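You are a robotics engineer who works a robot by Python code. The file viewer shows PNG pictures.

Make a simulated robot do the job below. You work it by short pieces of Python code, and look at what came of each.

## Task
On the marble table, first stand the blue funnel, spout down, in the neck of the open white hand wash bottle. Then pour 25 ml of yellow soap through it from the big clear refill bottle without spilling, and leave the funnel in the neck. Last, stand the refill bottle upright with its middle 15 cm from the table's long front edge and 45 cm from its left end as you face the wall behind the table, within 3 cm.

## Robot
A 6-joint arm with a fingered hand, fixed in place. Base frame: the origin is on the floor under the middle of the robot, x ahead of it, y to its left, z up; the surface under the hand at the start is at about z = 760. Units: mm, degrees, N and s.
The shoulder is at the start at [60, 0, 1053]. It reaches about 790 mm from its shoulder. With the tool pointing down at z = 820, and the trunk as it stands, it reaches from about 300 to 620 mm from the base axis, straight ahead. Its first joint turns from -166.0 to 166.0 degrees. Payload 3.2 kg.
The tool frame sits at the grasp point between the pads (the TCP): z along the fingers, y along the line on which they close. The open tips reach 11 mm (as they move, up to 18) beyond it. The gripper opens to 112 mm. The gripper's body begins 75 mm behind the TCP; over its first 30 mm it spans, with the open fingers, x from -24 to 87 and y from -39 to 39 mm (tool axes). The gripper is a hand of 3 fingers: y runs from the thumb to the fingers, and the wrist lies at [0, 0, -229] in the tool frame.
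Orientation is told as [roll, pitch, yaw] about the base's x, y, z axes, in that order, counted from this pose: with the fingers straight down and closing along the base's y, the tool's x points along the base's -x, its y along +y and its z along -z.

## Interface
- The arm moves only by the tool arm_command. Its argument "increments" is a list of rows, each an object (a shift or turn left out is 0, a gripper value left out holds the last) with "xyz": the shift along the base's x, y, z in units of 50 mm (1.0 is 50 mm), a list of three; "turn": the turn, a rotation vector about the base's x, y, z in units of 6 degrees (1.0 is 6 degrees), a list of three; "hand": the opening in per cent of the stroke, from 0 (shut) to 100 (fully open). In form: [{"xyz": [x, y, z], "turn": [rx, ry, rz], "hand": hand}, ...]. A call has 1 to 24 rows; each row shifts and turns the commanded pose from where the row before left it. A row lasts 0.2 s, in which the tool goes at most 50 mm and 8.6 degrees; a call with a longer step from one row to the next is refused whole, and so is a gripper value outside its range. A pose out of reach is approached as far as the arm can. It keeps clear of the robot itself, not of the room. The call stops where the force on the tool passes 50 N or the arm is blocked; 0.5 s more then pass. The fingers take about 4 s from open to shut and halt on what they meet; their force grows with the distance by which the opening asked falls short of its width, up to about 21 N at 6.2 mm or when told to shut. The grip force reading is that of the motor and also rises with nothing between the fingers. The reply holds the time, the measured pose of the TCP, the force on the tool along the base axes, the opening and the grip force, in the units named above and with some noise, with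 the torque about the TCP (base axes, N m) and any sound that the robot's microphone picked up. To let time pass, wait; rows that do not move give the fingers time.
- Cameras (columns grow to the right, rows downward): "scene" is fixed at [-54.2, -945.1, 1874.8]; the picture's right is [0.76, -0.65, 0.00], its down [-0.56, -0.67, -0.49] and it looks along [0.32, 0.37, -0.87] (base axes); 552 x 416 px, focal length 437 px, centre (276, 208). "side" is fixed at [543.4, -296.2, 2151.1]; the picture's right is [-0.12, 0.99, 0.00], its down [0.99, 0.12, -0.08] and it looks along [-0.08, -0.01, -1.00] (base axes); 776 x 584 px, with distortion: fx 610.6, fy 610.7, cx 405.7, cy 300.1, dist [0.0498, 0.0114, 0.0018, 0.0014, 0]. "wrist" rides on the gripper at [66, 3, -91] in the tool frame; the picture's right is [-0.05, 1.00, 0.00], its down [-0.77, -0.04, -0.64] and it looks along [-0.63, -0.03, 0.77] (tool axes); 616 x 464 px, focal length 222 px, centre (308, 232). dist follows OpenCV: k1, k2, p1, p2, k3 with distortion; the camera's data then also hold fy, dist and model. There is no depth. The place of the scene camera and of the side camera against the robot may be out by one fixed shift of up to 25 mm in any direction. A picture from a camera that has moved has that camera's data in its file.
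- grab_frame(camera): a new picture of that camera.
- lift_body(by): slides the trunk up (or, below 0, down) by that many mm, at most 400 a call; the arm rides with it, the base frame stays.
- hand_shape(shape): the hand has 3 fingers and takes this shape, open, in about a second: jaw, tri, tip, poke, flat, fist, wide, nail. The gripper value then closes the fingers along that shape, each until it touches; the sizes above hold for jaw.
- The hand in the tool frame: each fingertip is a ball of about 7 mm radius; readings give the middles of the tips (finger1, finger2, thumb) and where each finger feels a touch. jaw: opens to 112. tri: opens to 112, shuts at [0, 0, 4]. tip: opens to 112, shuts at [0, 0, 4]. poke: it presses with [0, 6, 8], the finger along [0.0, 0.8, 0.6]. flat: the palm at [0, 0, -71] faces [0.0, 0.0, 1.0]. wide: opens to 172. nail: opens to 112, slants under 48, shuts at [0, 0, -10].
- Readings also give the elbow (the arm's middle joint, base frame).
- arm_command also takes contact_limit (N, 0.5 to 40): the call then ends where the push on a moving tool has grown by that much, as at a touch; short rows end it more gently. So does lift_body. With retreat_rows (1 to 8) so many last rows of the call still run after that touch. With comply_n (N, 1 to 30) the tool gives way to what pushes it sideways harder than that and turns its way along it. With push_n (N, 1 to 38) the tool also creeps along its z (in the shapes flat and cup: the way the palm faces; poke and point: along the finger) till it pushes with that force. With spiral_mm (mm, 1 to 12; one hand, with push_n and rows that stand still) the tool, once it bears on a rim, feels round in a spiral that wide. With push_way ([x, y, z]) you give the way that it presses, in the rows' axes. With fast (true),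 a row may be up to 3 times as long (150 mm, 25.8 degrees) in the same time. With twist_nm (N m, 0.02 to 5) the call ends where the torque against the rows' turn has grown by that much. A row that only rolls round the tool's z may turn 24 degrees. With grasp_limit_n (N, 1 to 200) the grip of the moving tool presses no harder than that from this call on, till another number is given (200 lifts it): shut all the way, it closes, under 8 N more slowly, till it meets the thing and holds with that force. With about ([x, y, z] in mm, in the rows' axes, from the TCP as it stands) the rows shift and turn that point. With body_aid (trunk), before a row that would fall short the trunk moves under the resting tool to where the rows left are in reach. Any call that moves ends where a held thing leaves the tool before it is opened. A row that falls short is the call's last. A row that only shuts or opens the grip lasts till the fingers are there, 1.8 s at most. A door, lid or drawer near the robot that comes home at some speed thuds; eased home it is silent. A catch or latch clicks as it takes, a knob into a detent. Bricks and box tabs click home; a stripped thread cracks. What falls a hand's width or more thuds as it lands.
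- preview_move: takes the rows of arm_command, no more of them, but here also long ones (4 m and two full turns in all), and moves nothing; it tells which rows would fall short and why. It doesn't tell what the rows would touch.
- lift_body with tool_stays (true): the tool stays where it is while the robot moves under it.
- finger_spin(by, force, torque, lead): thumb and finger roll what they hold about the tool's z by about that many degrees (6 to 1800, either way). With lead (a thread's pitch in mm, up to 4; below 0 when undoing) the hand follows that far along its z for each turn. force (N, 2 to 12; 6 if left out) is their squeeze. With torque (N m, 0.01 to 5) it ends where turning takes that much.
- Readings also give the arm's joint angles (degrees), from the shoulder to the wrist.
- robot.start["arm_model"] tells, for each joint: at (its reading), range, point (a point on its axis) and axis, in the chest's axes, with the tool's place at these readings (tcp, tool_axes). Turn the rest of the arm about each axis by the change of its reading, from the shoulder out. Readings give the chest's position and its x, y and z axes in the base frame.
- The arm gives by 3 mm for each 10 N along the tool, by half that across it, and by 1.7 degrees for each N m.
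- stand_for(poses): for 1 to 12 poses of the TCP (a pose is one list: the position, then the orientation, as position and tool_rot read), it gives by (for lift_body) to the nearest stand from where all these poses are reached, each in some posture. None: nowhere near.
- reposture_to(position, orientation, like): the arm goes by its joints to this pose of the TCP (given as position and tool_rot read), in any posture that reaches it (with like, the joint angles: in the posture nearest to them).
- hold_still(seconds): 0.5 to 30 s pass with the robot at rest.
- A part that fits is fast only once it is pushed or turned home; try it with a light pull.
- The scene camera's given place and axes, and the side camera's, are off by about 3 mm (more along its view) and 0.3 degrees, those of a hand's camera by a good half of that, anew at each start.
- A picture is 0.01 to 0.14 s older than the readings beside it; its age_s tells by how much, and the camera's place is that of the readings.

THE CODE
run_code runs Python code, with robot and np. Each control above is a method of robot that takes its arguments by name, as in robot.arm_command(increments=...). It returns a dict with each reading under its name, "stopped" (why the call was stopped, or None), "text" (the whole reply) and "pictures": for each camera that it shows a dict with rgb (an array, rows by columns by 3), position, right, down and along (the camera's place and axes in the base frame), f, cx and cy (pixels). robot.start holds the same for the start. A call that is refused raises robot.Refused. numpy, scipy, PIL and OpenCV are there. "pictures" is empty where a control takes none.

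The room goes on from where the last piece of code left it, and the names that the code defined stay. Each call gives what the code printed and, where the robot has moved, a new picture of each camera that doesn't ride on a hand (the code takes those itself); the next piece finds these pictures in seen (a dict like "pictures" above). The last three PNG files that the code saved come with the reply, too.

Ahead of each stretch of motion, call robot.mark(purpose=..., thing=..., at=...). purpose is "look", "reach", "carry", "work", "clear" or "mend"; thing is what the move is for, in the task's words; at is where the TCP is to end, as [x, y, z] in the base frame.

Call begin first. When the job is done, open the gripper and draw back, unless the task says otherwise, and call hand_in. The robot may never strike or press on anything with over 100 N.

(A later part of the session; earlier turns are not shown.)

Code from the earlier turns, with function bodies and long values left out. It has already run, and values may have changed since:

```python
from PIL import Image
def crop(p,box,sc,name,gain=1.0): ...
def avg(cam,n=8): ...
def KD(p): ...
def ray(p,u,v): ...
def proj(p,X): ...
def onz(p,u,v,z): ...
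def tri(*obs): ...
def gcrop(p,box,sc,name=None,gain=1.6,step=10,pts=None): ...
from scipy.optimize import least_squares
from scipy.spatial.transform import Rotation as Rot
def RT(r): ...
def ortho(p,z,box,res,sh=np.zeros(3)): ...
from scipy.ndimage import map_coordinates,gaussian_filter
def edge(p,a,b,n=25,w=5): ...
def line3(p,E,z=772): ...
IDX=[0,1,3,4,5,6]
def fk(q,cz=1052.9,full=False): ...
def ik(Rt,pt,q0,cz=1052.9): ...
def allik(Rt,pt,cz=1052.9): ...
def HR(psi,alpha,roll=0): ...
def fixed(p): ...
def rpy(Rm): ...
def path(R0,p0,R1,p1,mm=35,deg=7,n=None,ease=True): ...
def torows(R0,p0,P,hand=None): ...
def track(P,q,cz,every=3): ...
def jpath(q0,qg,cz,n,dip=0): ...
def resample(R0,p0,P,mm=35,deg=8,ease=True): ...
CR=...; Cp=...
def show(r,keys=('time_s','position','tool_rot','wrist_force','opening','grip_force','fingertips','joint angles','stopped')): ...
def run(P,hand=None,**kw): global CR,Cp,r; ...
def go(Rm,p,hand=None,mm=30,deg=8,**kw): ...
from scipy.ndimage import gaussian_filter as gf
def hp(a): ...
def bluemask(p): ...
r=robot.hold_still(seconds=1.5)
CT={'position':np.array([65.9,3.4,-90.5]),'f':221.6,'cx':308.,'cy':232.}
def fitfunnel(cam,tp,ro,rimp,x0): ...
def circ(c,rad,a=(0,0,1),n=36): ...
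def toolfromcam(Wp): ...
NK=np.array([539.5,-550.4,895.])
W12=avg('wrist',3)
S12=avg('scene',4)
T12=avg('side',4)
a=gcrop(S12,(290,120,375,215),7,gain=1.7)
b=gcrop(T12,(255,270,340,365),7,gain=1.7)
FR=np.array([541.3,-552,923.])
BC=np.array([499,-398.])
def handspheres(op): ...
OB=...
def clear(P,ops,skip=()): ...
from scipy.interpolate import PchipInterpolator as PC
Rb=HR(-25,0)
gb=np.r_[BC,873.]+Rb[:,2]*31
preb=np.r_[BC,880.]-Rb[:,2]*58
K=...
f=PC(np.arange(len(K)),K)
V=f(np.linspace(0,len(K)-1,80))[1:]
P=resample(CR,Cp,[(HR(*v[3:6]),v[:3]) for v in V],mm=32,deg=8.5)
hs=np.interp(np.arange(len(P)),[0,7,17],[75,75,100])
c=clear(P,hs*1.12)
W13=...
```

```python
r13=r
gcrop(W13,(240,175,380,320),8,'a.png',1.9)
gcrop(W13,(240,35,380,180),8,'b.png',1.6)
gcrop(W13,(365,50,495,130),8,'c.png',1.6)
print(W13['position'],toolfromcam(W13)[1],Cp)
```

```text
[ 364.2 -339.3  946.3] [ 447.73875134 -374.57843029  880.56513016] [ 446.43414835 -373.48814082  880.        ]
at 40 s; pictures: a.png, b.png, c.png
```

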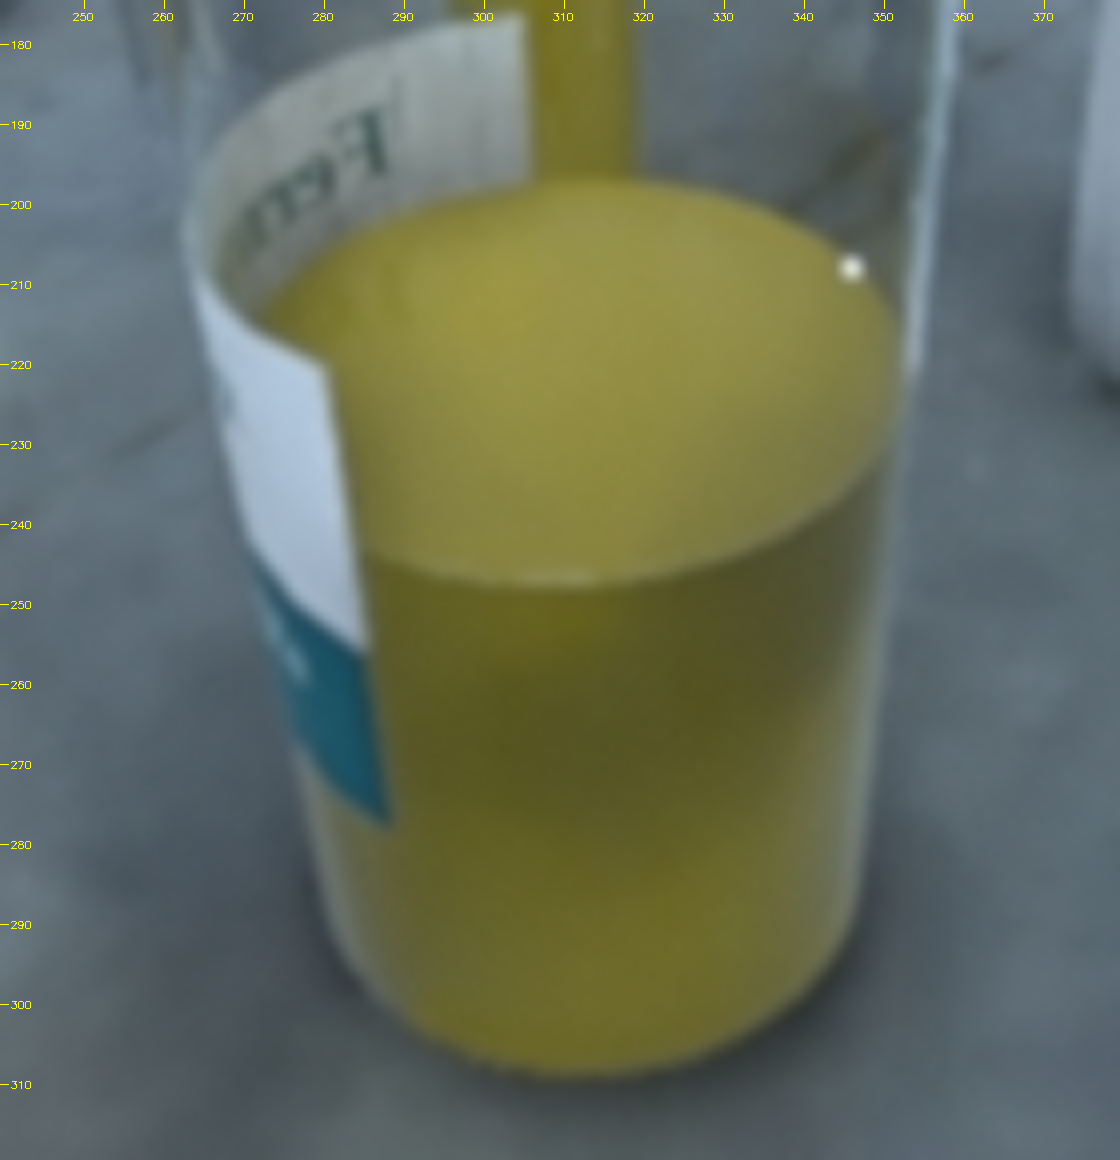

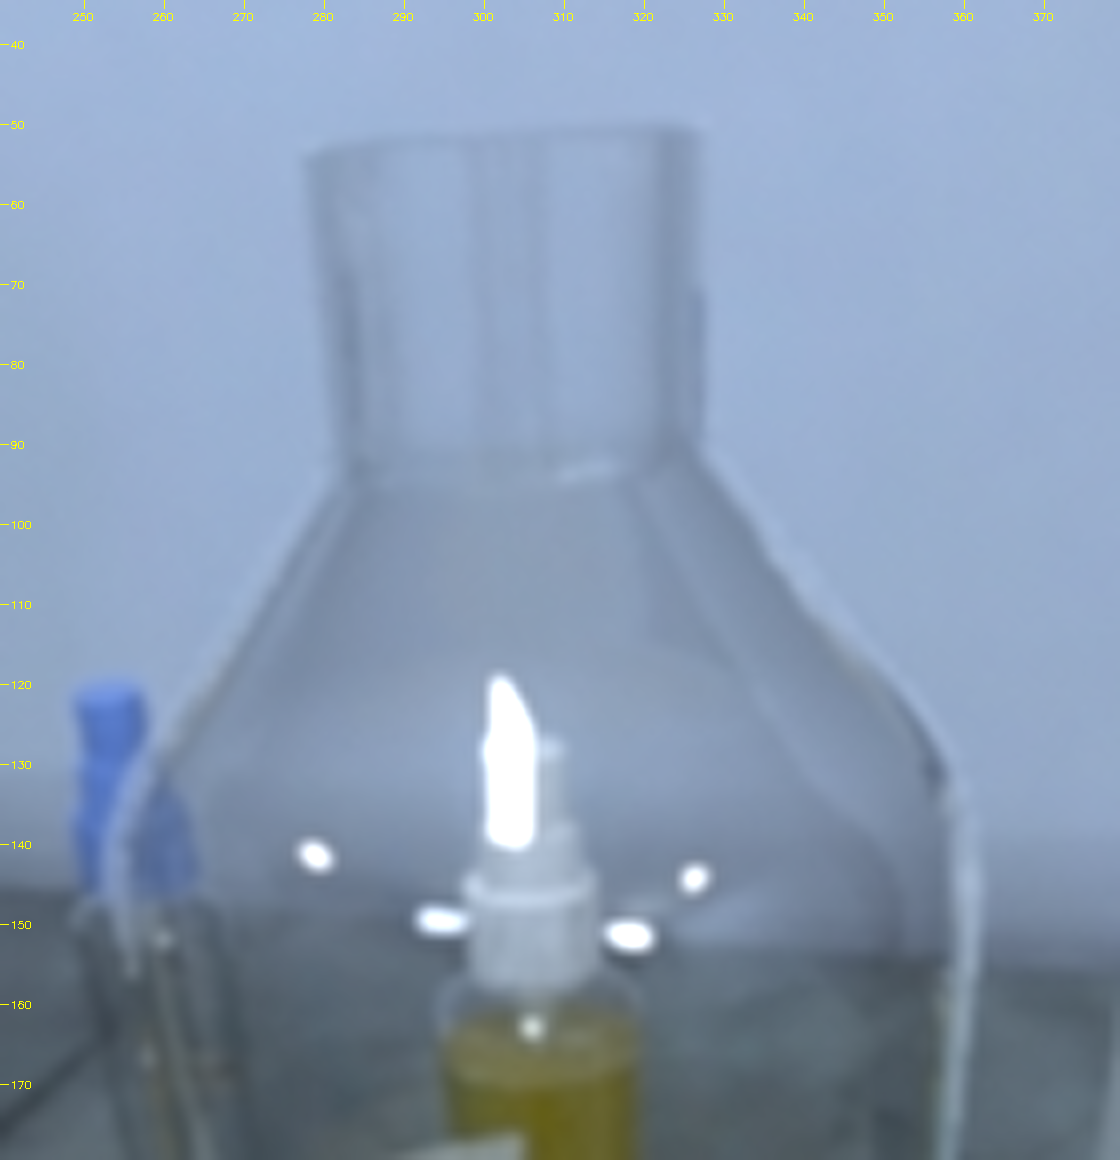

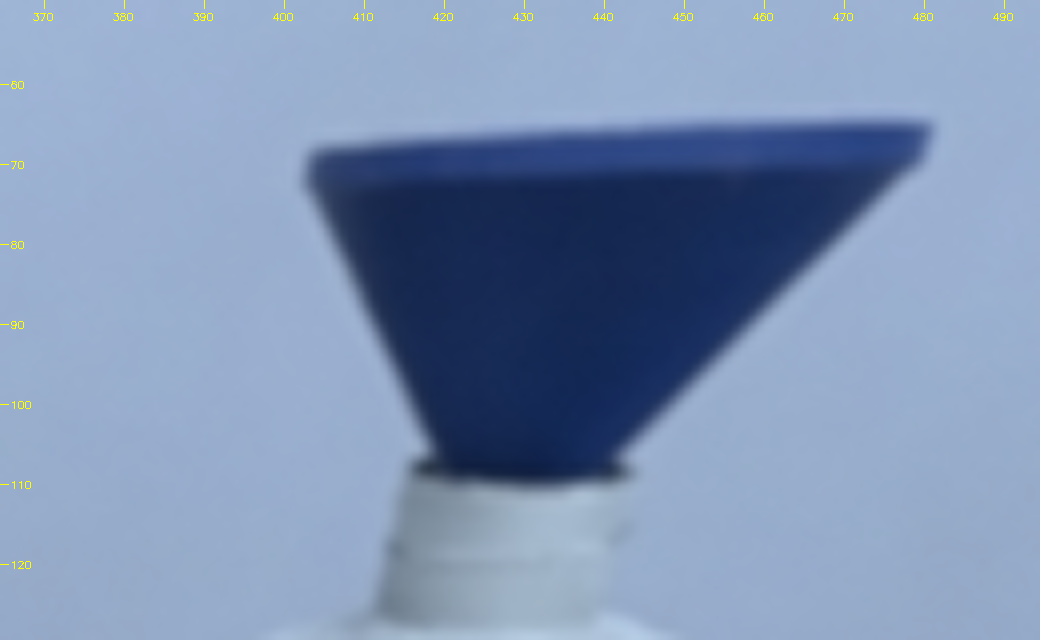

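```python
lv=[(272,212.5),(280,205.3),(290,200.8),(300,198),(320,197),(330,198.8),(340,203.3),(349,211),(352.8,221),(350,231),(342,239),(330,244.8),(320,246.8),(308,247.5),(297,246.3),(287,243.8)]
base=[(281,291),(286,298.5),(295,305.5),(305,308.7),(314,309.5),(325,308),(336,303),(344,294.5)]
def fitc(Wp,pp,z):
    X=np.array([onz(Wp,u,v,z) for u,v in pp])[:,:2]
    q=least_squares(lambda c:np.linalg.norm(X-c[:2],axis=1)-c[2],[499,-398,35]);return q.x.round(2),np.abs(q.fun).max().round(2)
for z in(838,840,842,844):print('lv',z,fitc(W13,lv,z))
for z in(761,763,765,767):print('base',z,fitc(W13,base,z))
def prof(Wp,u,v,c):
    o,d=ray(Wp,u,v);k=(c-o[:2])@d[:2]/(d[:2]@d[:2]);X=o+k*d
    return round(float(np.cross(d[:2]/np.linalg.norm(d[:2]),X[:2]-c)),1),round(float(X[2]),1)
c=np.array([499.3,-399])
for uv in[(277.3,54),(327.7,50.5),(281.5,93),(327.8,90),(271,110),(341.5,108),(262,123),(352,121),(254.5,135),(359.5,132),(252.7,145),(362.2,146),(262.3,202),(359,181),(354.7,220),(276,265),(350,265)]:print(uv,prof(W13,*uv,c))
print('funnel',prof(W13,403,68.5,FR[:2]),prof(W13,481,64.5,FR[:2]),prof(W13,415.5,108,NK[:2]),prof(W13,444,108,NK[:2]))
```

```text
lv 838 (array([ 501.58, -399.87,   35.25]), np.float64(0.63))
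lv 840 (array([ 499.05, -398.75,   34.6 ]), np.float64(0.62))
lv 842 (array([ 496.51, -397.64,   33.95]), np.float64(0.61))
lv 844 (array([ 493.97, -396.52,   33.3 ]), np.float64(0.6))
base 761 (array([ 500.34, -399.7 ,   35.84]), np.float64(0.2))
base 763 (array([ 498.87, -399.05,   35.45]), np.float64(0.2))
base 765 (array([ 497.4 , -398.39,   35.07]), np.float64(0.19))
base 767 (array([ 495.93, -397.74,   34.68]), np.float64(0.19))
(277.3, 54) (12.9, 945.7)
(327.7, 50.5) (-13.2, 945.9)
(281.5, 93) (12.8, 928.5)
(327.8, 90) (-13.4, 928.7)
(271, 110) (19.9, 920.6)
(341.5, 108) (-21.4, 919.7)
(262, 123) (26.2, 914.4)
(352, 121) (-27.9, 912.9)
(254.5, 135) (31.8, 908.6)
(359.5, 132) (-32.9, 907.1)
(252.7, 145) (34.0, 903.1)
(362.2, 146) (-35.3, 899.1)
(262.3, 202) (35.3, 862.8)
(359, 181) (-35.7, 875.5)
(354.7, 220) (-35.6, 842.4)
(276, 265) (34.7, 794.9)
(350, 265) (-35.7, 790.6)
funnel (30.2, 929.0) (-32.0, 930.5) (11.6, 896.4) (-13.8, 897.3)
at 40 s; pictures: none, as the robot has not moved
```

```python
BC=np.array([499.3,-399.2]);gb=np.r_[BC,877.]+Rb[:,2]*30-[1.2,0,0]
P=resample(CR,Cp,[(Rb,gb)],mm=18)
run(P,np.linspace(100,88,len(P)));show(r)
W14=avg('wrist',6);a=gcrop(W14,(0,0,616,464),1,None,1.6,0)
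if not r['stopped']:
    run([(CR,Cp)],hand=0,grasp_limit_n=20);show(r)
W15=avg('wrist',8);gcrop(W15,(0,0,616,464),2,'b.png',1.6,20);Image.fromarray(a).save('a.png')
```

```text
time_s: 42.0
position: [526.4, -412.1, 875.3]
tool_rot: [-125.0, 89.7, 30.0]
wrist_force: [-0.2, 0.5, 0.0]
wrist_torque: [-0.01, 0.01, -0.01]
opening: 102.0
grip_force: 3.0
fingertips: [[10.5, 58.2, 5.6], [-9.3, 56.6, 5.0], [-0.2, -57.0, 3.0]]
joint angles: [50.5, 47.4, 0.0, 100.7, 130.6, 72.5, -94.9]
time_s: 45.5
position: [526.7, -411.3, 876.6]
tool_rot: [-120.7, 89.7, 34.1]
wrist_force: [1.0, -0.3, 0.1]
mean force: [0.24, 0.16, 0.0]
wrist_torque: [0.02, 0.03, -0.02]
opening: 40.2
grip_force: 19.9
fingertips: [[9.9, 21.0, 2.6], [-9.9, 21.3, 3.1], [-0.3, -29.5, 2.6]]
touch: [[9.7, 32.3, -18.5], [-9.7, 32.6, -18.7], [-0.4, -32.1, -16.4]]
joint angles: [50.4, 47.4, 0.0, 100.6, 130.7, 72.4, -94.9]
at 45 s; pictures: scene, side, b.png, a.png
```

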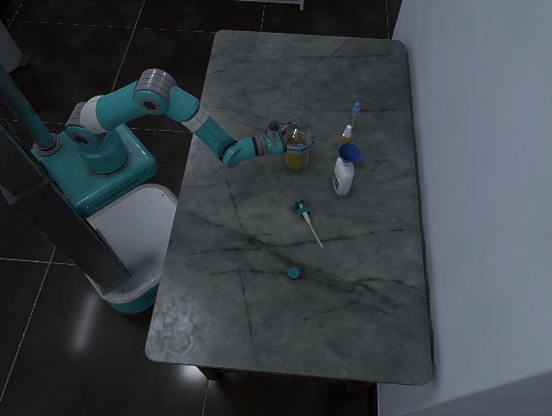

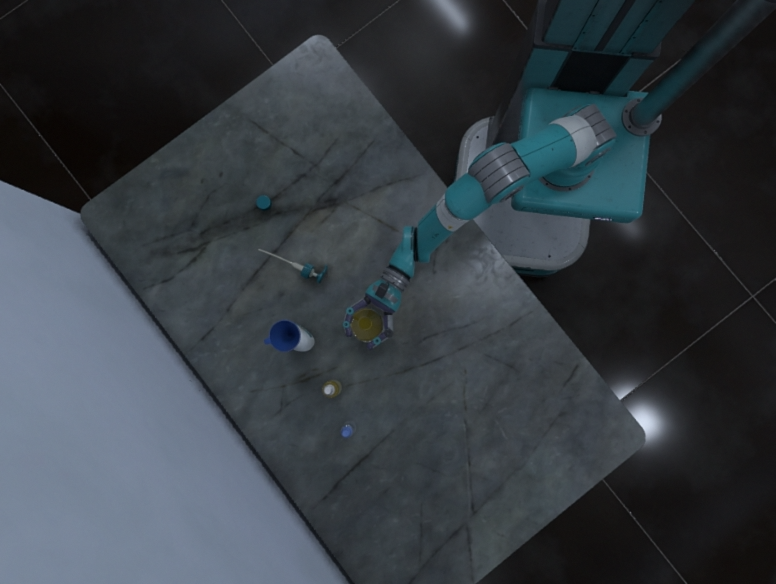

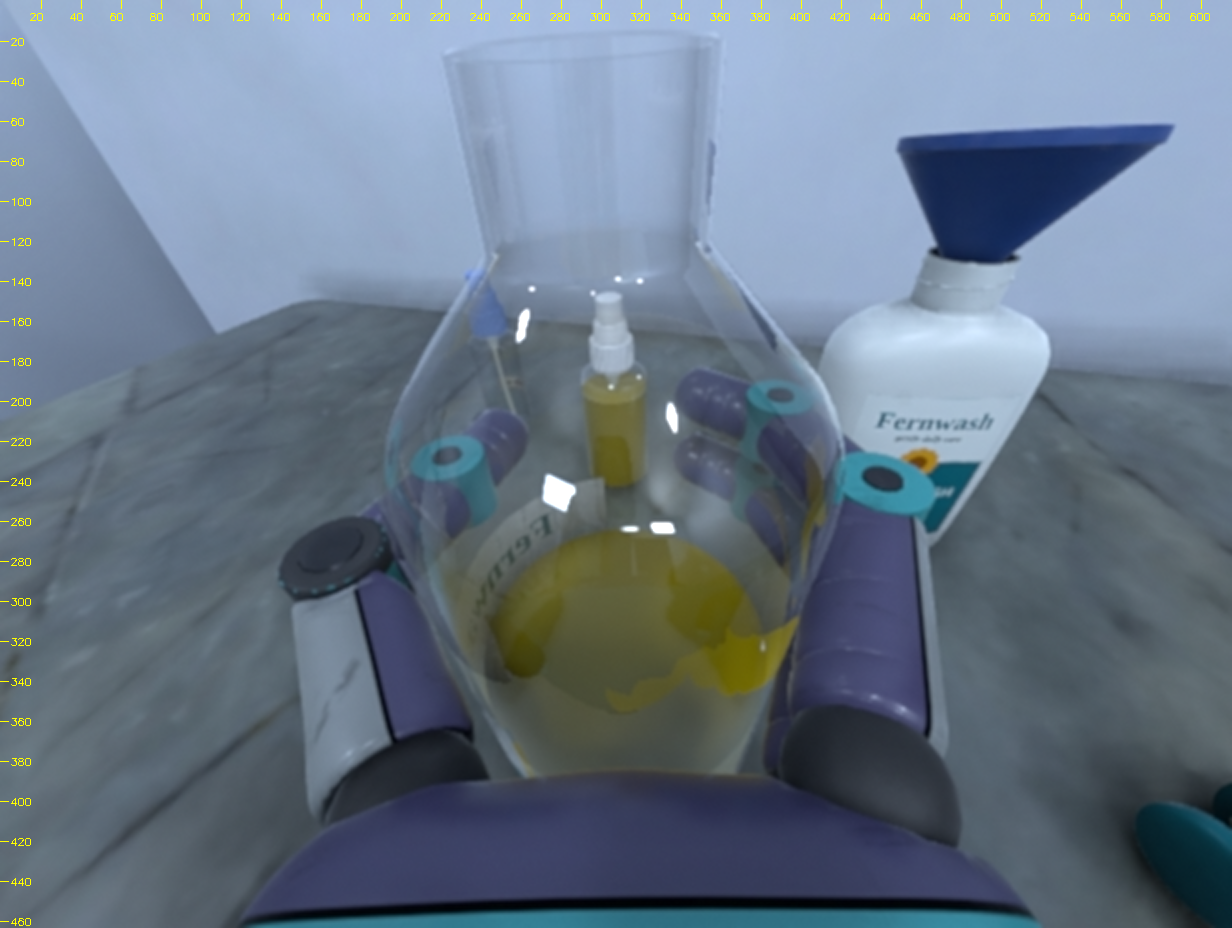

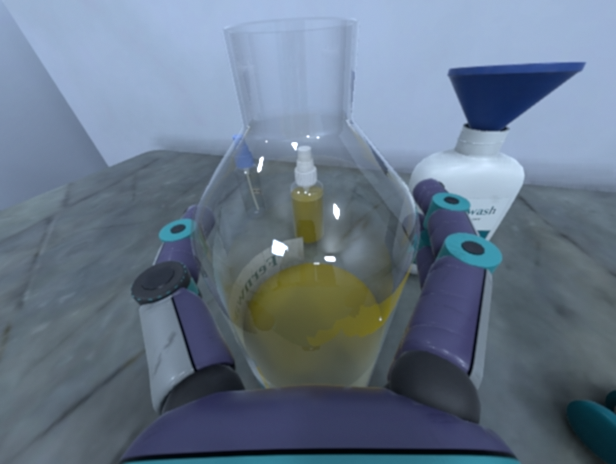

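```python
HS=np.array([0,4,134,139,146,151.5,158,166.6,184]);RO=np.array([34.5,35.4,35.4,34.8,32.4,27,20.7,13.1,13.1]);RI=RO-0.9
hh=np.arange(1.25,184,.5);ri=np.interp(hh,HS,RI)
def vol(theta,head=0.,ri=ri):
    th=np.radians(theta);lev=184*np.cos(th)-ri[-1]*np.sin(th)+head
    d=np.clip((lev-hh*np.cos(th))/np.sin(th)/ri,-1,1)
    return (ri**2*(np.pi/2+np.arcsin(d)+d*np.sqrt(1-d*d))).sum()*.5/1000
V0=(np.pi*ri[hh<78]**2).sum()*.5/1000;print('V0',V0,'cap',(np.pi*ri**2).sum()*.5/1000)
for th in range(78,88):print(th,round(vol(th)),round(vol(th,1)-vol(th),1))
robot.mark(purpose='carry',thing='big clear refill bottle',at=[601,-498,950])
go(CR,Cp+[0,0,45],mm=12);show(r)
r=robot.hold_still(seconds=8);show(r)
r16=r;W16=avg('wrist',10);gcrop(W16,(150,0,470,400),2.5,'a.png',1.6,20)
```

```text
V0 287.70655243821017 cap 579.3826894915495
78 388 10.3
79 369 10.5
80 350 10.7
81 331 10.8
82 312 10.9
83 292 10.9
84 272 10.9
85 253 10.9
86 233 10.8
87 213 10.7
time_s: 47.0
position: [526.9, -413.2, 920.6]
tool_rot: [-143.1, 89.6, 12.0]
wrist_force: [0.0, 0.7, -3.2]
wrist_torque: [-0.05, -0.08, 0.04]
opening: 40.2
grip_force: 19.9
fingertips: [[9.9, 19.4, 2.6], [-9.9, 21.3, 3.1], [0.2, -30.6, 1.8]]
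touch: [[10.5, 31.6, -19.7], [-9.2, 31.9, -19.2], [-0.2, -31.3, -16.1]]
joint angles: [50.7, 41.2, 0.0, 100.7, 130.6, 66.2, -89.2]
time_s: 55.0
position: [525.5, -412.4, 920.4]
tool_rot: [-144.0, 89.7, 11.0]
wrist_force: [-0.3, -0.2, -2.7]
mean force: [0.09, -0.01, -2.99]
wrist_torque: [-0.01, -0.1, 0.02]
opening: 40.2
grip_force: 19.9
fingertips: [[9.9, 19.4, 2.6], [-9.9, 21.3, 3.1], [0.2, -30.6, 1.8]]
touch: [[10.2, 30.8, -19.3], [-9.8, 31.5, -18.7], [1.1, -32.0, -15.7]]
joint angles: [50.6, 41.2, 0.0, 100.6, 130.7, 66.1, -89.1]
at 55 s; pictures: scene, side, a.png
```

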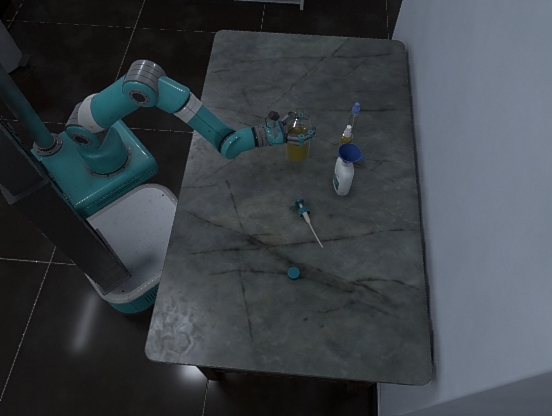

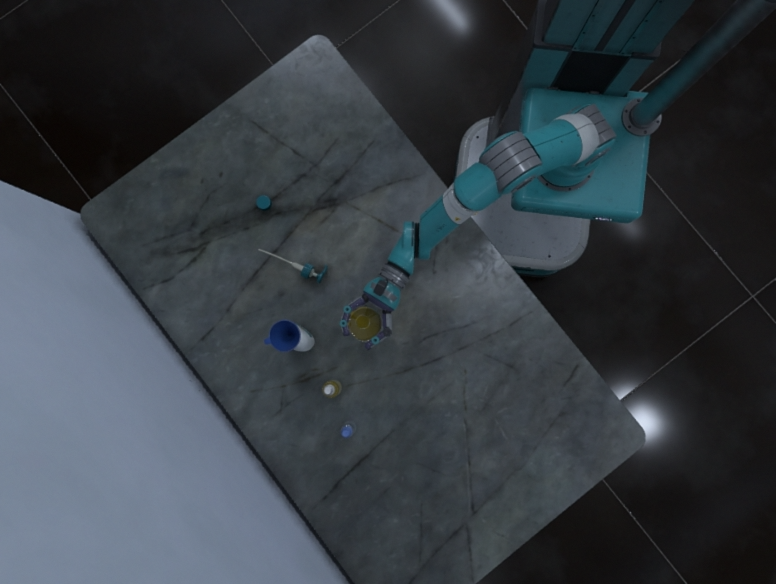

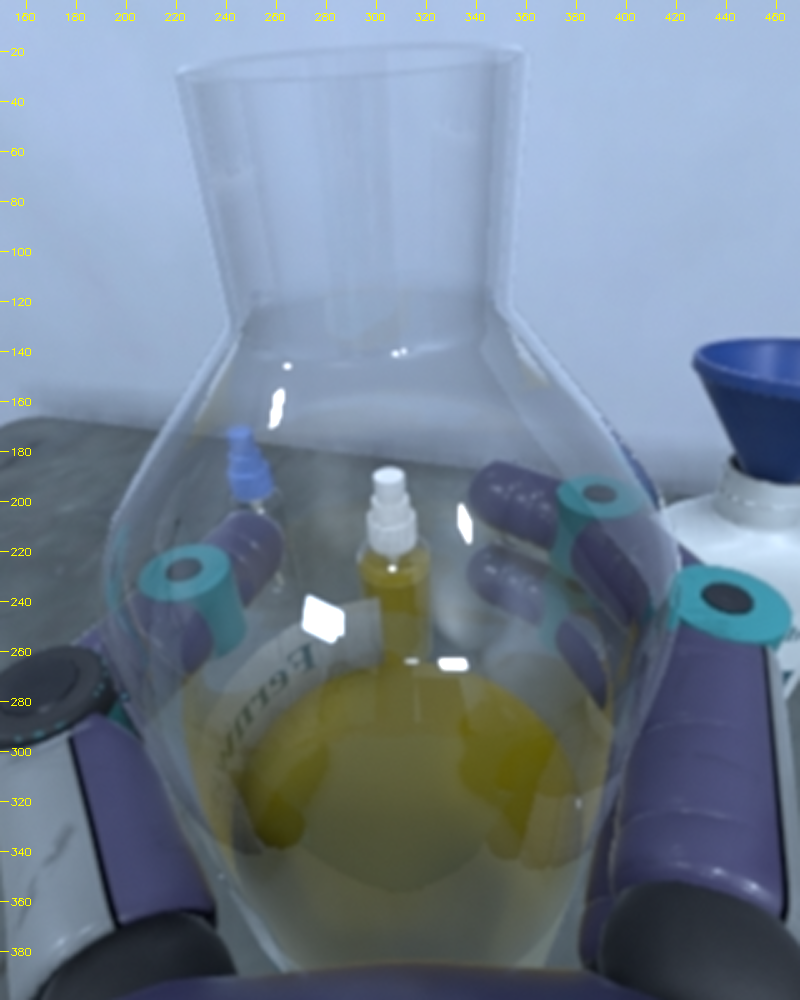

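```python
def raydist(cam,u,v,c,a):
    o,d=ray(cam,u,v);n=np.cross(d,a);n/=np.linalg.norm(n);return abs((c-o)@n)
def fitbottle(neck,body,mouth,x0=(69.5,-.5,-32,0,0)):
    def f(x):
        c=x[:3];a=np.array([1,x[3],x[4]]);a/=np.linalg.norm(a)
        res=[raydist(CT,u,v,c,a)-13.1 for u,v in neck]+[raydist(CT,u,v,c,a)-35.4 for u,v in body]
        C=proj(CT,circ(c,13.1,a,720))
        res+=[np.linalg.norm(C-np.array(m),axis=1).min()*.2 for m in mouth]
        return np.r_[res,x[4]*5]
    q=least_squares(f,x0,diff_step=1e-3,x_scale=[1,1,1,.01,.01]);return q.x.round(4),q.fun.round(2)
print(fitbottle([(220.5,30),(241,126),(359.6,20),(354.5,120)],[(210,300),(262,387),(368,385),(397,320)],[(220.3,28.5),(359.6,19.5),(290,19)],x0=(69.5,-.5,-32,.01,.01)))
LIP=np.array([69.3,11.7,-32.]);PS=-25
uu=HR(PS,0,90)[:,0]
def pourpose(th,back=5,up=15):
    Rm=HR(PS,0,th);return Rm,np.array([541,-552,928.+up])-uu*back-Rm@LIP
def bclear(P):
    out={}
    for i,(Rm,p) in enumerate(P):
        X=np.vstack([circ([h-114.7,-.5,-32],np.interp(h,HS,RO),[1,0,0],24) for h in np.linspace(0,184,38)])@Rm.T+p
        for k,(x,y,rad,top) in OB.items():
            if k=='refill':continue
            dh=np.hypot(X[:,0]-x,X[:,1]-y)-rad;dv=X[:,2]-top
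            d=np.where((dh>0)&(dv>0),np.hypot(dh,dv),np.maximum(dh,dv)).min()
            if k not in out or d<out[k][0]:out[k]=(round(float(d)),i)
    return out
OB['funnel']=(541,-552,33,930)
for th,up in((72,25),(78,20),(82,15),(85,15)):print(th,up,bclear([pourpose(th,5,up)])['funnel'],clear([pourpose(th,5,up)],[45],('refill',)))
R72,p72=pourpose(72,7,26);print(p72)
P=[]
for u in np.linspace(0,1,41)[1:]:
    p=Cp+(p72-Cp)*u**1.8;p[2]=Cp[2]+(p72[2]-Cp[2])*(1-(1-u)**2)+10*np.sin(np.pi*u)
    P.append((HR(PS,0,72*u),p))
P=[P[i] for i in(0,2,4,7,10,13,16,19,22,25,27,29,31,33,35,36,37,38,39)]
print(bclear(P),clear(P,[45]*len(P),('refill',)))
print(robot.preview_move(increments=torows(CR,Cp,P+[pourpose(86)]))['text'])
```

```text
(array([ 6.97827e+01,  2.74900e-01, -3.32542e+01, -2.70000e-03,
       -2.28000e-02]), array([-0.15,  0.12, -0.34,  0.18, -0.17,  0.07, -0.2 ,  0.36,  0.01,
        0.09,  0.06, -0.11]))
72 25 (0, 0) {'white': (18, 0), 'white2': (16, 0), 'white3': (44, 0), 'funnel': (9, 0), 'pump': (141, 0), 'pump2': (125, 0), 'spray': (43, 0), 'blue': (129, 0), 'cap': (282, 0), 'table': (126, 0)}
78 20 (0, 0) {'white': (23, 0), 'white2': (18, 0), 'white3': (49, 0), 'funnel': (14, 0), 'pump': (143, 0), 'pump2': (127, 0), 'spray': (42, 0), 'blue': (126, 0), 'cap': (283, 0), 'table': (128, 0)}
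82 15 (0, 0) {'white': (25, 0), 'white2': (19, 0), 'white3': (51, 0), 'funnel': (17, 0), 'pump': (143, 0), 'pump2': (127, 0), 'spray': (41, 0), 'blue': (125, 0), 'cap': (283, 0), 'table': (128, 0)}
85 15 (1, 0) {'white': (28, 0), 'white2': (22, 0), 'white3': (54, 0), 'funnel': (18, 0), 'pump': (146, 0), 'pump2': (130, 0), 'spray': (43, 0), 'blue': (125, 0), 'cap': (285, 0), 'table': (132, 0)}
[ 602.34216878 -496.1697452   943.71248353]
{'white': (29, 18), 'white2': (36, 18), 'white3': (55, 18), 'funnel': (2, 18), 'pump': (133, 0), 'pump2': (105, 0), 'spray': (26, 18), 'blue': (68, 18), 'cap': (324, 0)} {'white': (21, 18), 'white2': (18, 18), 'white3': (46, 18), 'funnel': (11, 18), 'pump': (143, 18), 'pump2': (126, 18), 'spray': (43, 18), 'blue': (128, 18), 'cap': (284, 18), 'table': (110, 0)}
every row is in reach
fingertips at the last pose, as now bent (base frame): [[600.0, -510.0, 930.0], [609.0, -492.0, 927.0], [605.0, -497.0, 980.0]]
at 55 s; pictures: scene, side
```

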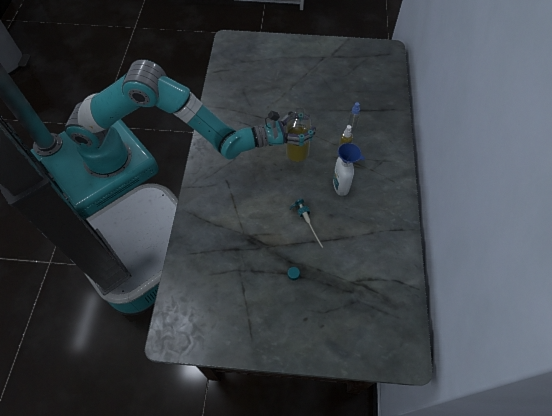

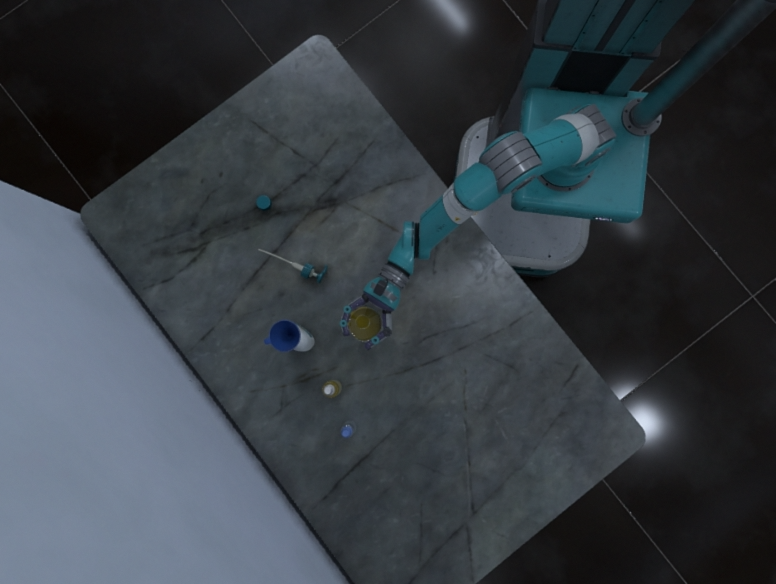

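```python
LIP=np.array([69.7,12.3,-33.])
R72,p72=pourpose(72,8,35)
P=[]
for u in np.linspace(0,1,41)[1:]:
    p=Cp+(p72-Cp)*u**1.8;p[2]=Cp[2]+(p72[2]-Cp[2])*(1-(1-u)**2)+6*np.sin(np.pi*u)
    P.append((HR(PS,0,72*u),p))
P=[P[i] for i in(0,2,4,7,10,13,16,19,22,25,27,29,31,33,35,36,37,38,39)]
print(bclear(P),clear(P,[45]*len(P),('refill',)))
robot.mark(purpose='work',thing='big clear refill bottle: pour 25 ml through the funnel',at=pourpose(84,6,22)[1].tolist())
run(P);show(r)
W17=avg('wrist',6);S17=avg('scene',4);T17=avg('side',4)
gcrop(W17,(0,0,616,464),2,'a.png',1.6,20)
a=gcrop(S17,(290,80,385,200),6,gain=1.7);b=gcrop(T17,(255,290,395,410),6,gain=1.7)
Image.fromarray(np.hstack([a,b])).save('b.png')
```

```text
{'white': (38, 18), 'white2': (45, 18), 'white3': (63, 18), 'funnel': (7, 18), 'pump': (133, 0), 'pump2': (105, 0), 'spray': (33, 18), 'blue': (72, 18), 'cap': (324, 0)} {'white': (26, 18), 'white2': (27, 18), 'white3': (52, 18), 'funnel': (13, 18), 'pump': (151, 18), 'pump2': (135, 18), 'spray': (49, 18), 'blue': (129, 18), 'cap': (290, 18), 'table': (110, 0)}
time_s: 59.1
position: [605.2, -495.5, 951.9]
tool_rot: [-89.9, 18.3, 65.3]
wrist_force: [-0.2, -0.4, -3.6]
wrist_torque: [-0.17, 0.0, -0.03]
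opening: 40.2
grip_force: 19.5
fingertips: [[9.9, 19.4, 2.6], [-10.8, 20.1, 2.7], [0.1, -29.8, 2.8]]
touch: [[10.1, 30.7, -18.5], [-10.2, 31.5, -19.4], [0.1, -31.9, -16.1]]
joint angles: [49.8, 58.7, 0.0, 55.4, 121.0, 39.6, 14.8]
at 59 s; pictures: scene, side, a.png, b.png
```

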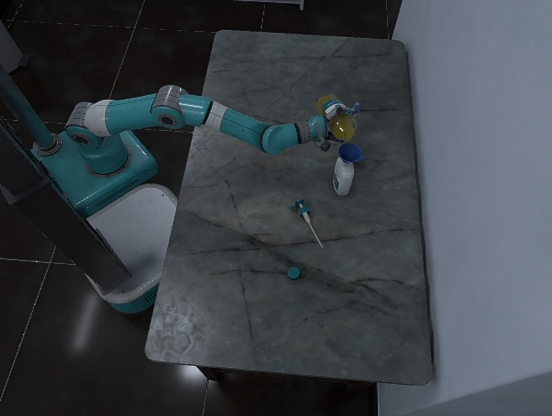

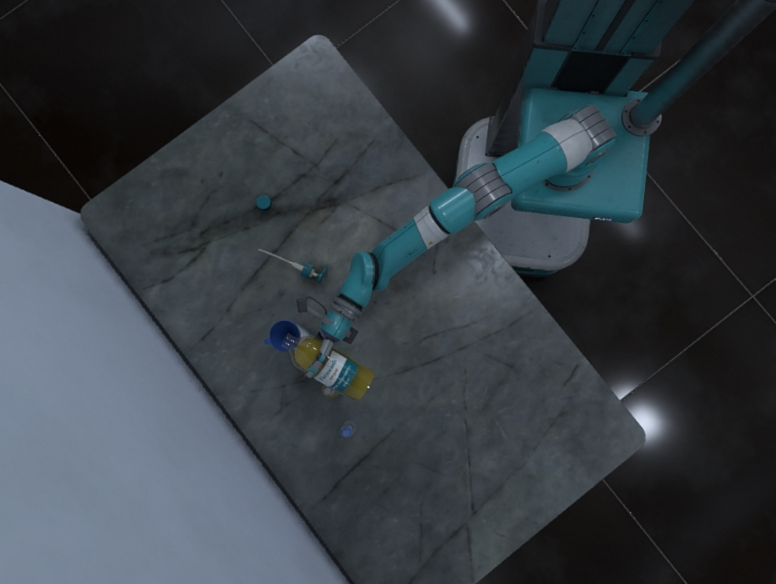

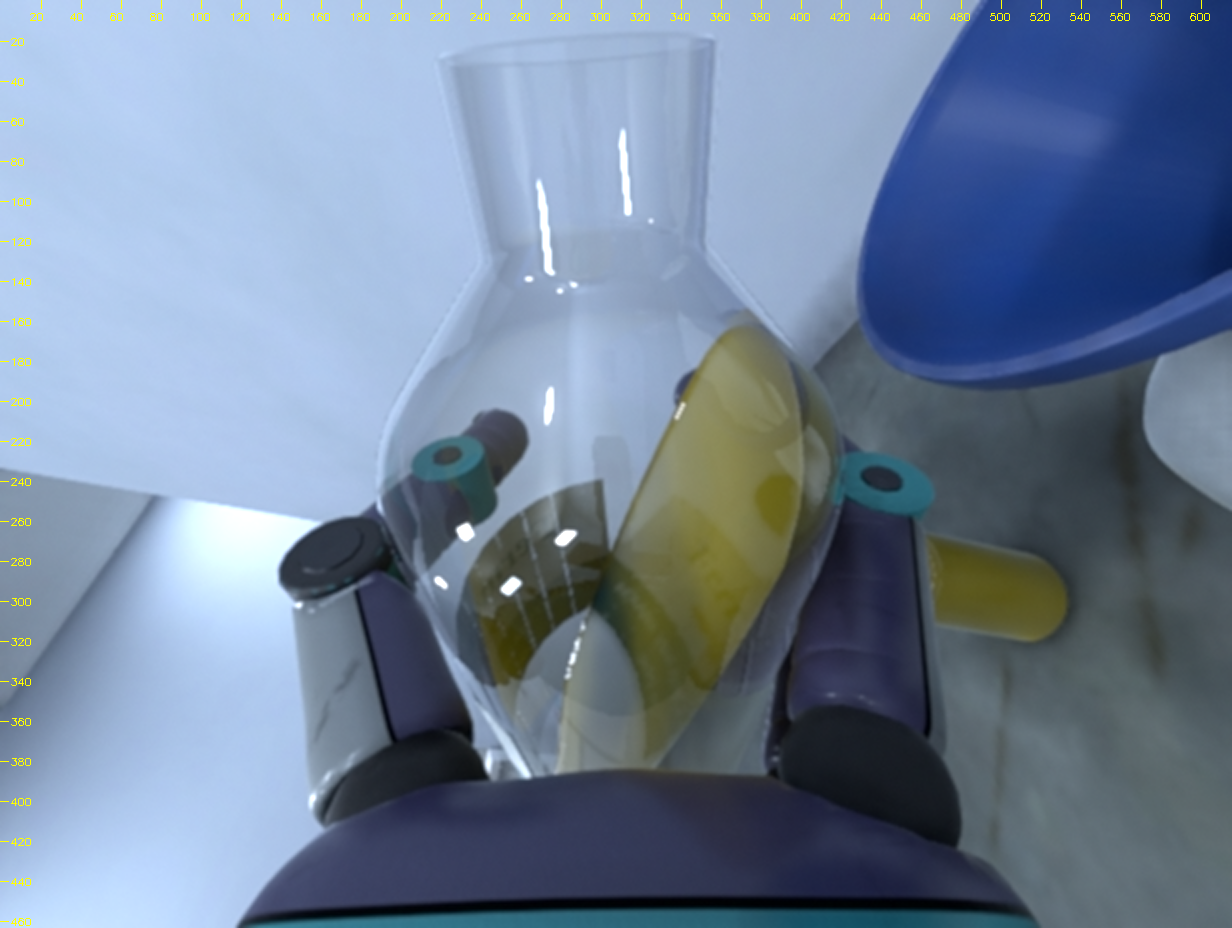

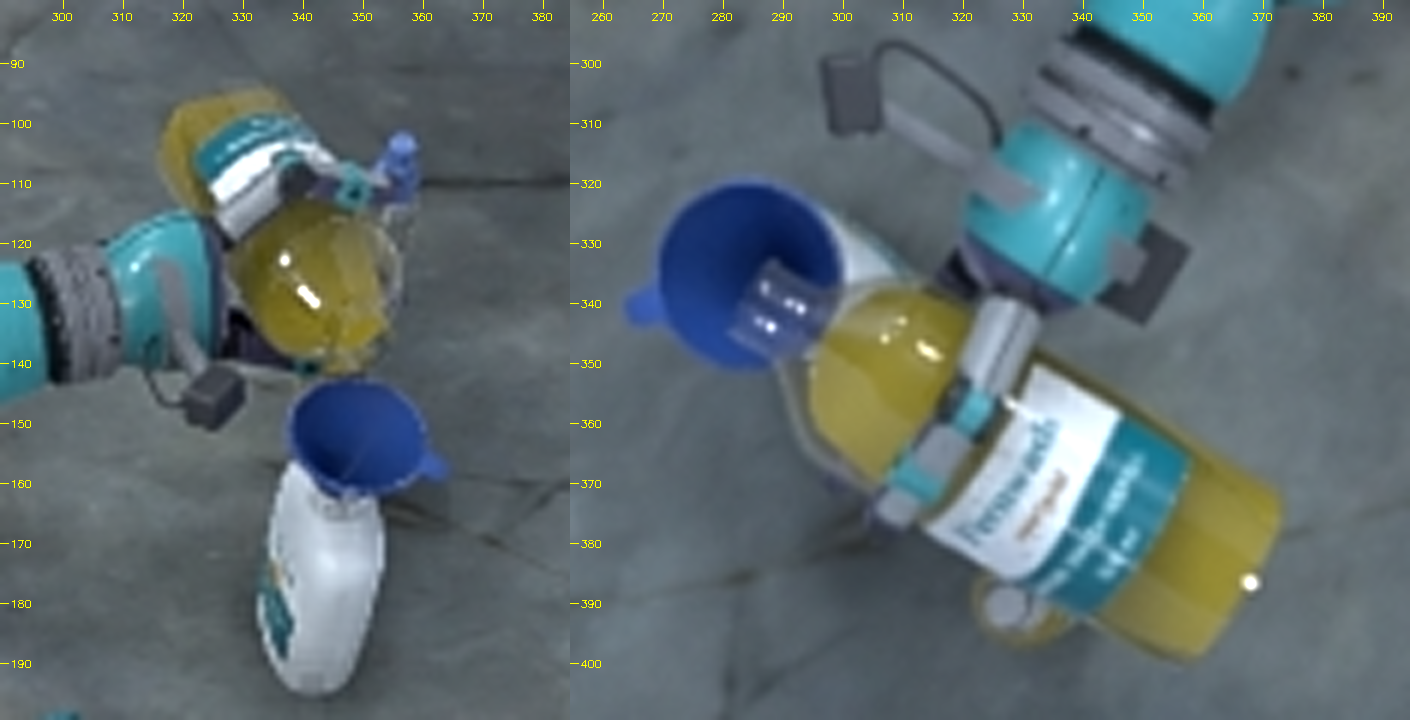

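```python
r17=r
print('mouth-funnel (side cam)',onz(fixed(T17),285.3,338.3,975)-onz(fixed(T17),284.4,335.2,929))
R,t=toolfromcam(W17);print('lip',R@LIP+t,'mouth',R@[69.7,0,-33]+t)
rimw=[(488,0),(460,45),(440,90),(430,125),(429,150),(435,172),(455,188)]
for z in(925,927,929):
    X=np.array([onz(W17,u,v,z) for u,v in rimw])[:,:2]
    q=least_squares(lambda c:np.linalg.norm(X-c[:2],axis=1)-31.8,[541,-552]);print(z,q.x.round(1),q.fun.round(1))
bp,e=fitbottle([(218.7,30),(240.3,126),(357.8,20),(353.5,120)],[(208,300),(261,387),(367,385),(396,320)],[(218.5,28.5),(357.8,19),(290,18.5)],x0=(69.5,-.5,-32,.01,.01));print(bp,e)
def bframe(bp):
    a=np.array([1,bp[3],bp[4]]);a/=np.linalg.norm(a);y=np.cross([0,0,1.],a);y/=np.linalg.norm(y)
    return np.stack([a,y,np.cross(a,y)],1),np.array(bp[:3])-184*a
def volplane(n,lev):
    sn=np.hypot(n[1],n[2]);d=np.clip((lev-hh*n[0])/max(sn,1e-3)/ri,-1,1)
    return (ri**2*(np.pi/2+np.arcsin(d)+d*np.sqrt(1-d*d))).sum()*.5/1000
from scipy.optimize import brentq
def curve(bp,n,lev,hs=None):
    B,o=bframe(bp);h=hh[::4] if hs is None else hs;rr=np.interp(h,hh,ri)
    sn=np.hypot(n[1],n[2]);e1=np.array([0,n[1],n[2]])/sn;e2=np.cross(e1,[1,0,0]);d=(lev-h*n[0])/sn;m=np.abs(d)<rr
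    w=np.sqrt(rr[m]**2-d[m]**2);c=np.outer(h[m],[1,0,0])+np.outer(d[m],e1)
    return proj(CT,(c+np.outer(w,e2))@B.T+o),proj(CT,(c-np.outer(w,e2))@B.T+o)
def upb(Wp,bp): return bframe(bp)[0].T@toolfromcam(Wp)[0].T@np.array([0,0,1.])
n=upb(W17,bp);lev=brentq(lambda l:volplane(n,l)-V0,-50,200);print(n,np.degrees(np.arccos(n[0])),lev)
gcrop(W17,(240,120,430,390),4,'a.png',1.6,10,pts=np.vstack(curve(bp,n,lev)))
```

```text
mouth-funnel (side cam) [ 5.71090349 11.69835561 46.        ]
lip [ 544.67974916 -545.96346526  963.60030811] mouth [ 546.31197405 -542.45872419  975.27766892]
925 [ 543.3 -553.8] [ 0.   0.2 -0.4 -0.   0.   0.3 -0.2]
927 [ 539.6 -552.6] [-0.5  0.1 -0.1  0.3  0.2  0.2 -0.7]
929 [ 535.9 -551.4] [-0.9  0.   0.1  0.5  0.4  0.2 -1.1]
[ 6.97451e+01  3.43000e-02 -3.32923e+01 -4.00000e-04 -2.26000e-02] [-0.08 -0.   -0.43  0.22 -0.06  0.   -0.22  0.39  0.01  0.13  0.12 -0.11]
[ 0.31447957 -0.94925319  0.00634116] 71.6706014326548 24.865397178651097
at 59 s; pictures: a.png
```

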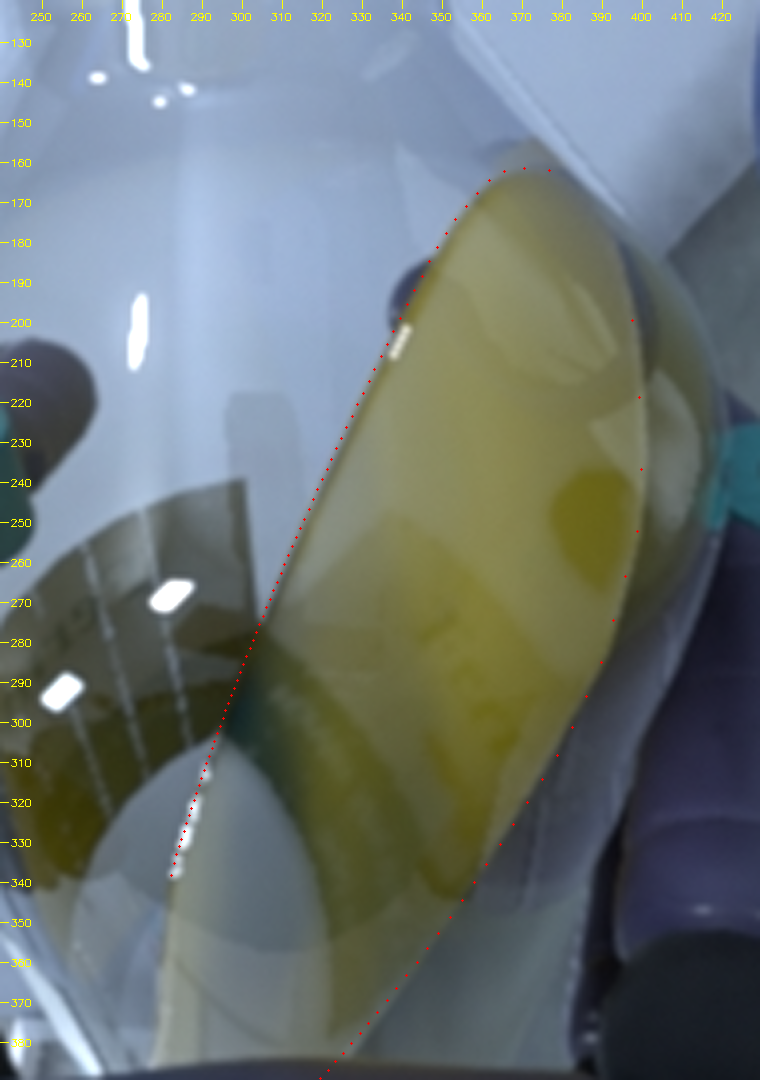

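```python
def edges(Wp,pred,rows,w=7,sign=-1,chan=None):
    im=Wp['rgb'].astype(np.float32)
    g=np.log(im[...,2]+8)-np.log(im[...,0]+8) if chan is None else chan(im)
    g=gf(g,(1.0,0.8));out=[];o=np.argsort(pred[:,1])
    for v in rows:
        u0=np.interp(v,pred[o,1],pred[o,0]);us=np.arange(u0-w,u0+w,.05)
        gr=sign*np.gradient(map_coordinates(g[v-3:v+4],[np.full(len(us),3.),us],order=3))
        out.append((us[np.argmax(gr)],v))
    return np.array(out)
FROWS=np.arange(212,262,2)
def gauge(Wp,n,Vg,bp_=None,rows=FROWS):
    b=bp if bp_ is None else bp_
    lev=brentq(lambda l:volplane(n,l)-Vg,-50,200);far=curve(b,n,lev)[0]
    E=edges(Wp,far,rows)
    def res(l):
        fr=curve(b,n,l)[0];o=np.argsort(fr[:,1]);return E[:,0]-np.interp(E[:,1],fr[o,1],fr[o,0])
    l=brentq(lambda l:np.median(res(l)),lev-8,lev+8)
    head=l-(184*n[0]-ri[-1]*np.hypot(n[1],n[2]))
    return volplane(n,l),head,np.median(np.abs(res(l))),l,E
def grabs(k=4):
    ps=[robot.grab_frame(camera='wrist')['pictures']['wrist'] for i in range(k)]
    p=dict(ps[-1]);p['rgb']=np.mean([q['rgb'].astype(np.float32) for q in ps],0);return p,ps
print(gauge(W17,n,V0)[:3])
P=[pourpose(th,np.interp(th,[72,81],[8,6]),np.interp(th,[72,81],[35,23])) for th in(73,74.5,76,77.5,79,80,80.6,81)]
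print(bclear(P)['funnel'])
run(P);show(r)
r=robot.hold_still(seconds=4);show(r)
W18,ps=grabs(6);r18=r
print([np.degrees(np.arccos(upb(p,bp)[0])).round(2) for p in ps])
n=upb(W18,bp);g18=gauge(W18,n,V0);print(n,g18[:3],[round(gauge(p,n,V0)[0],1) for p in ps])
gcrop(W18,(210,0,480,390),3,'a.png',1.6,10,pts=np.vstack(curve(bp,n,g18[3])))
```

```text
(np.float64(284.14290411120487), np.float64(-21.782561378680313), np.float64(0.0657712472054186))
(5, 7)
time_s: 61.2
position: [604.1, -498.1, 951.5]
tool_rot: [-90.2, 9.1, 65.1]
wrist_force: [0.2, -0.1, -2.7]
wrist_torque: [-0.17, -0.02, -0.01]
opening: 40.2
grip_force: 19.8
fingertips: [[9.9, 19.4, 2.6], [-10.8, 20.1, 2.7], [0.1, -29.8, 2.8]]
touch: [[10.1, 30.6, -19.1], [-9.4, 32.4, -19.8], [-0.2, -31.7, -15.4]]
joint angles: [50.0, 59.1, 0.0, 54.9, 120.9, 39.9, 23.9]
time_s: 65.2
position: [604.2, -498.2, 951.5]
tool_rot: [-90.2, 9.1, 65.1]
wrist_force: [-0.4, 0.2, -3.6]
mean force: [0.04, -0.1, -3.0]
wrist_torque: [-0.14, -0.01, -0.01]
opening: 40.2
grip_force: 19.9
fingertips: [[9.9, 19.4, 2.6], [-10.3, 20.6, 3.4], [0.1, -29.8, 2.8]]
touch: [[10.1, 32.0, -18.9], [-10.7, 32.1, -20.6], [-0.2, -31.4, -16.4]]
joint angles: [50.0, 59.1, 0.0, 54.9, 120.9, 39.9, 23.9]
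[np.float64(80.73), np.float64(80.73), np.float64(80.73), np.float64(80.73), np.float64(80.73), np.float64(80.73)]
[ 0.16109128 -0.98685338  0.00680718] (np.float64(288.31467159947704), np.float64(-4.518507235358497), np.float64(0.26354936155962605)) [np.float64(288.3), np.float64(288.2), np.float64(288.3), np.float64(288.2), np.float64(288.6), np.float64(288.0)]
at 65 s; pictures: scene, side, a.png
```

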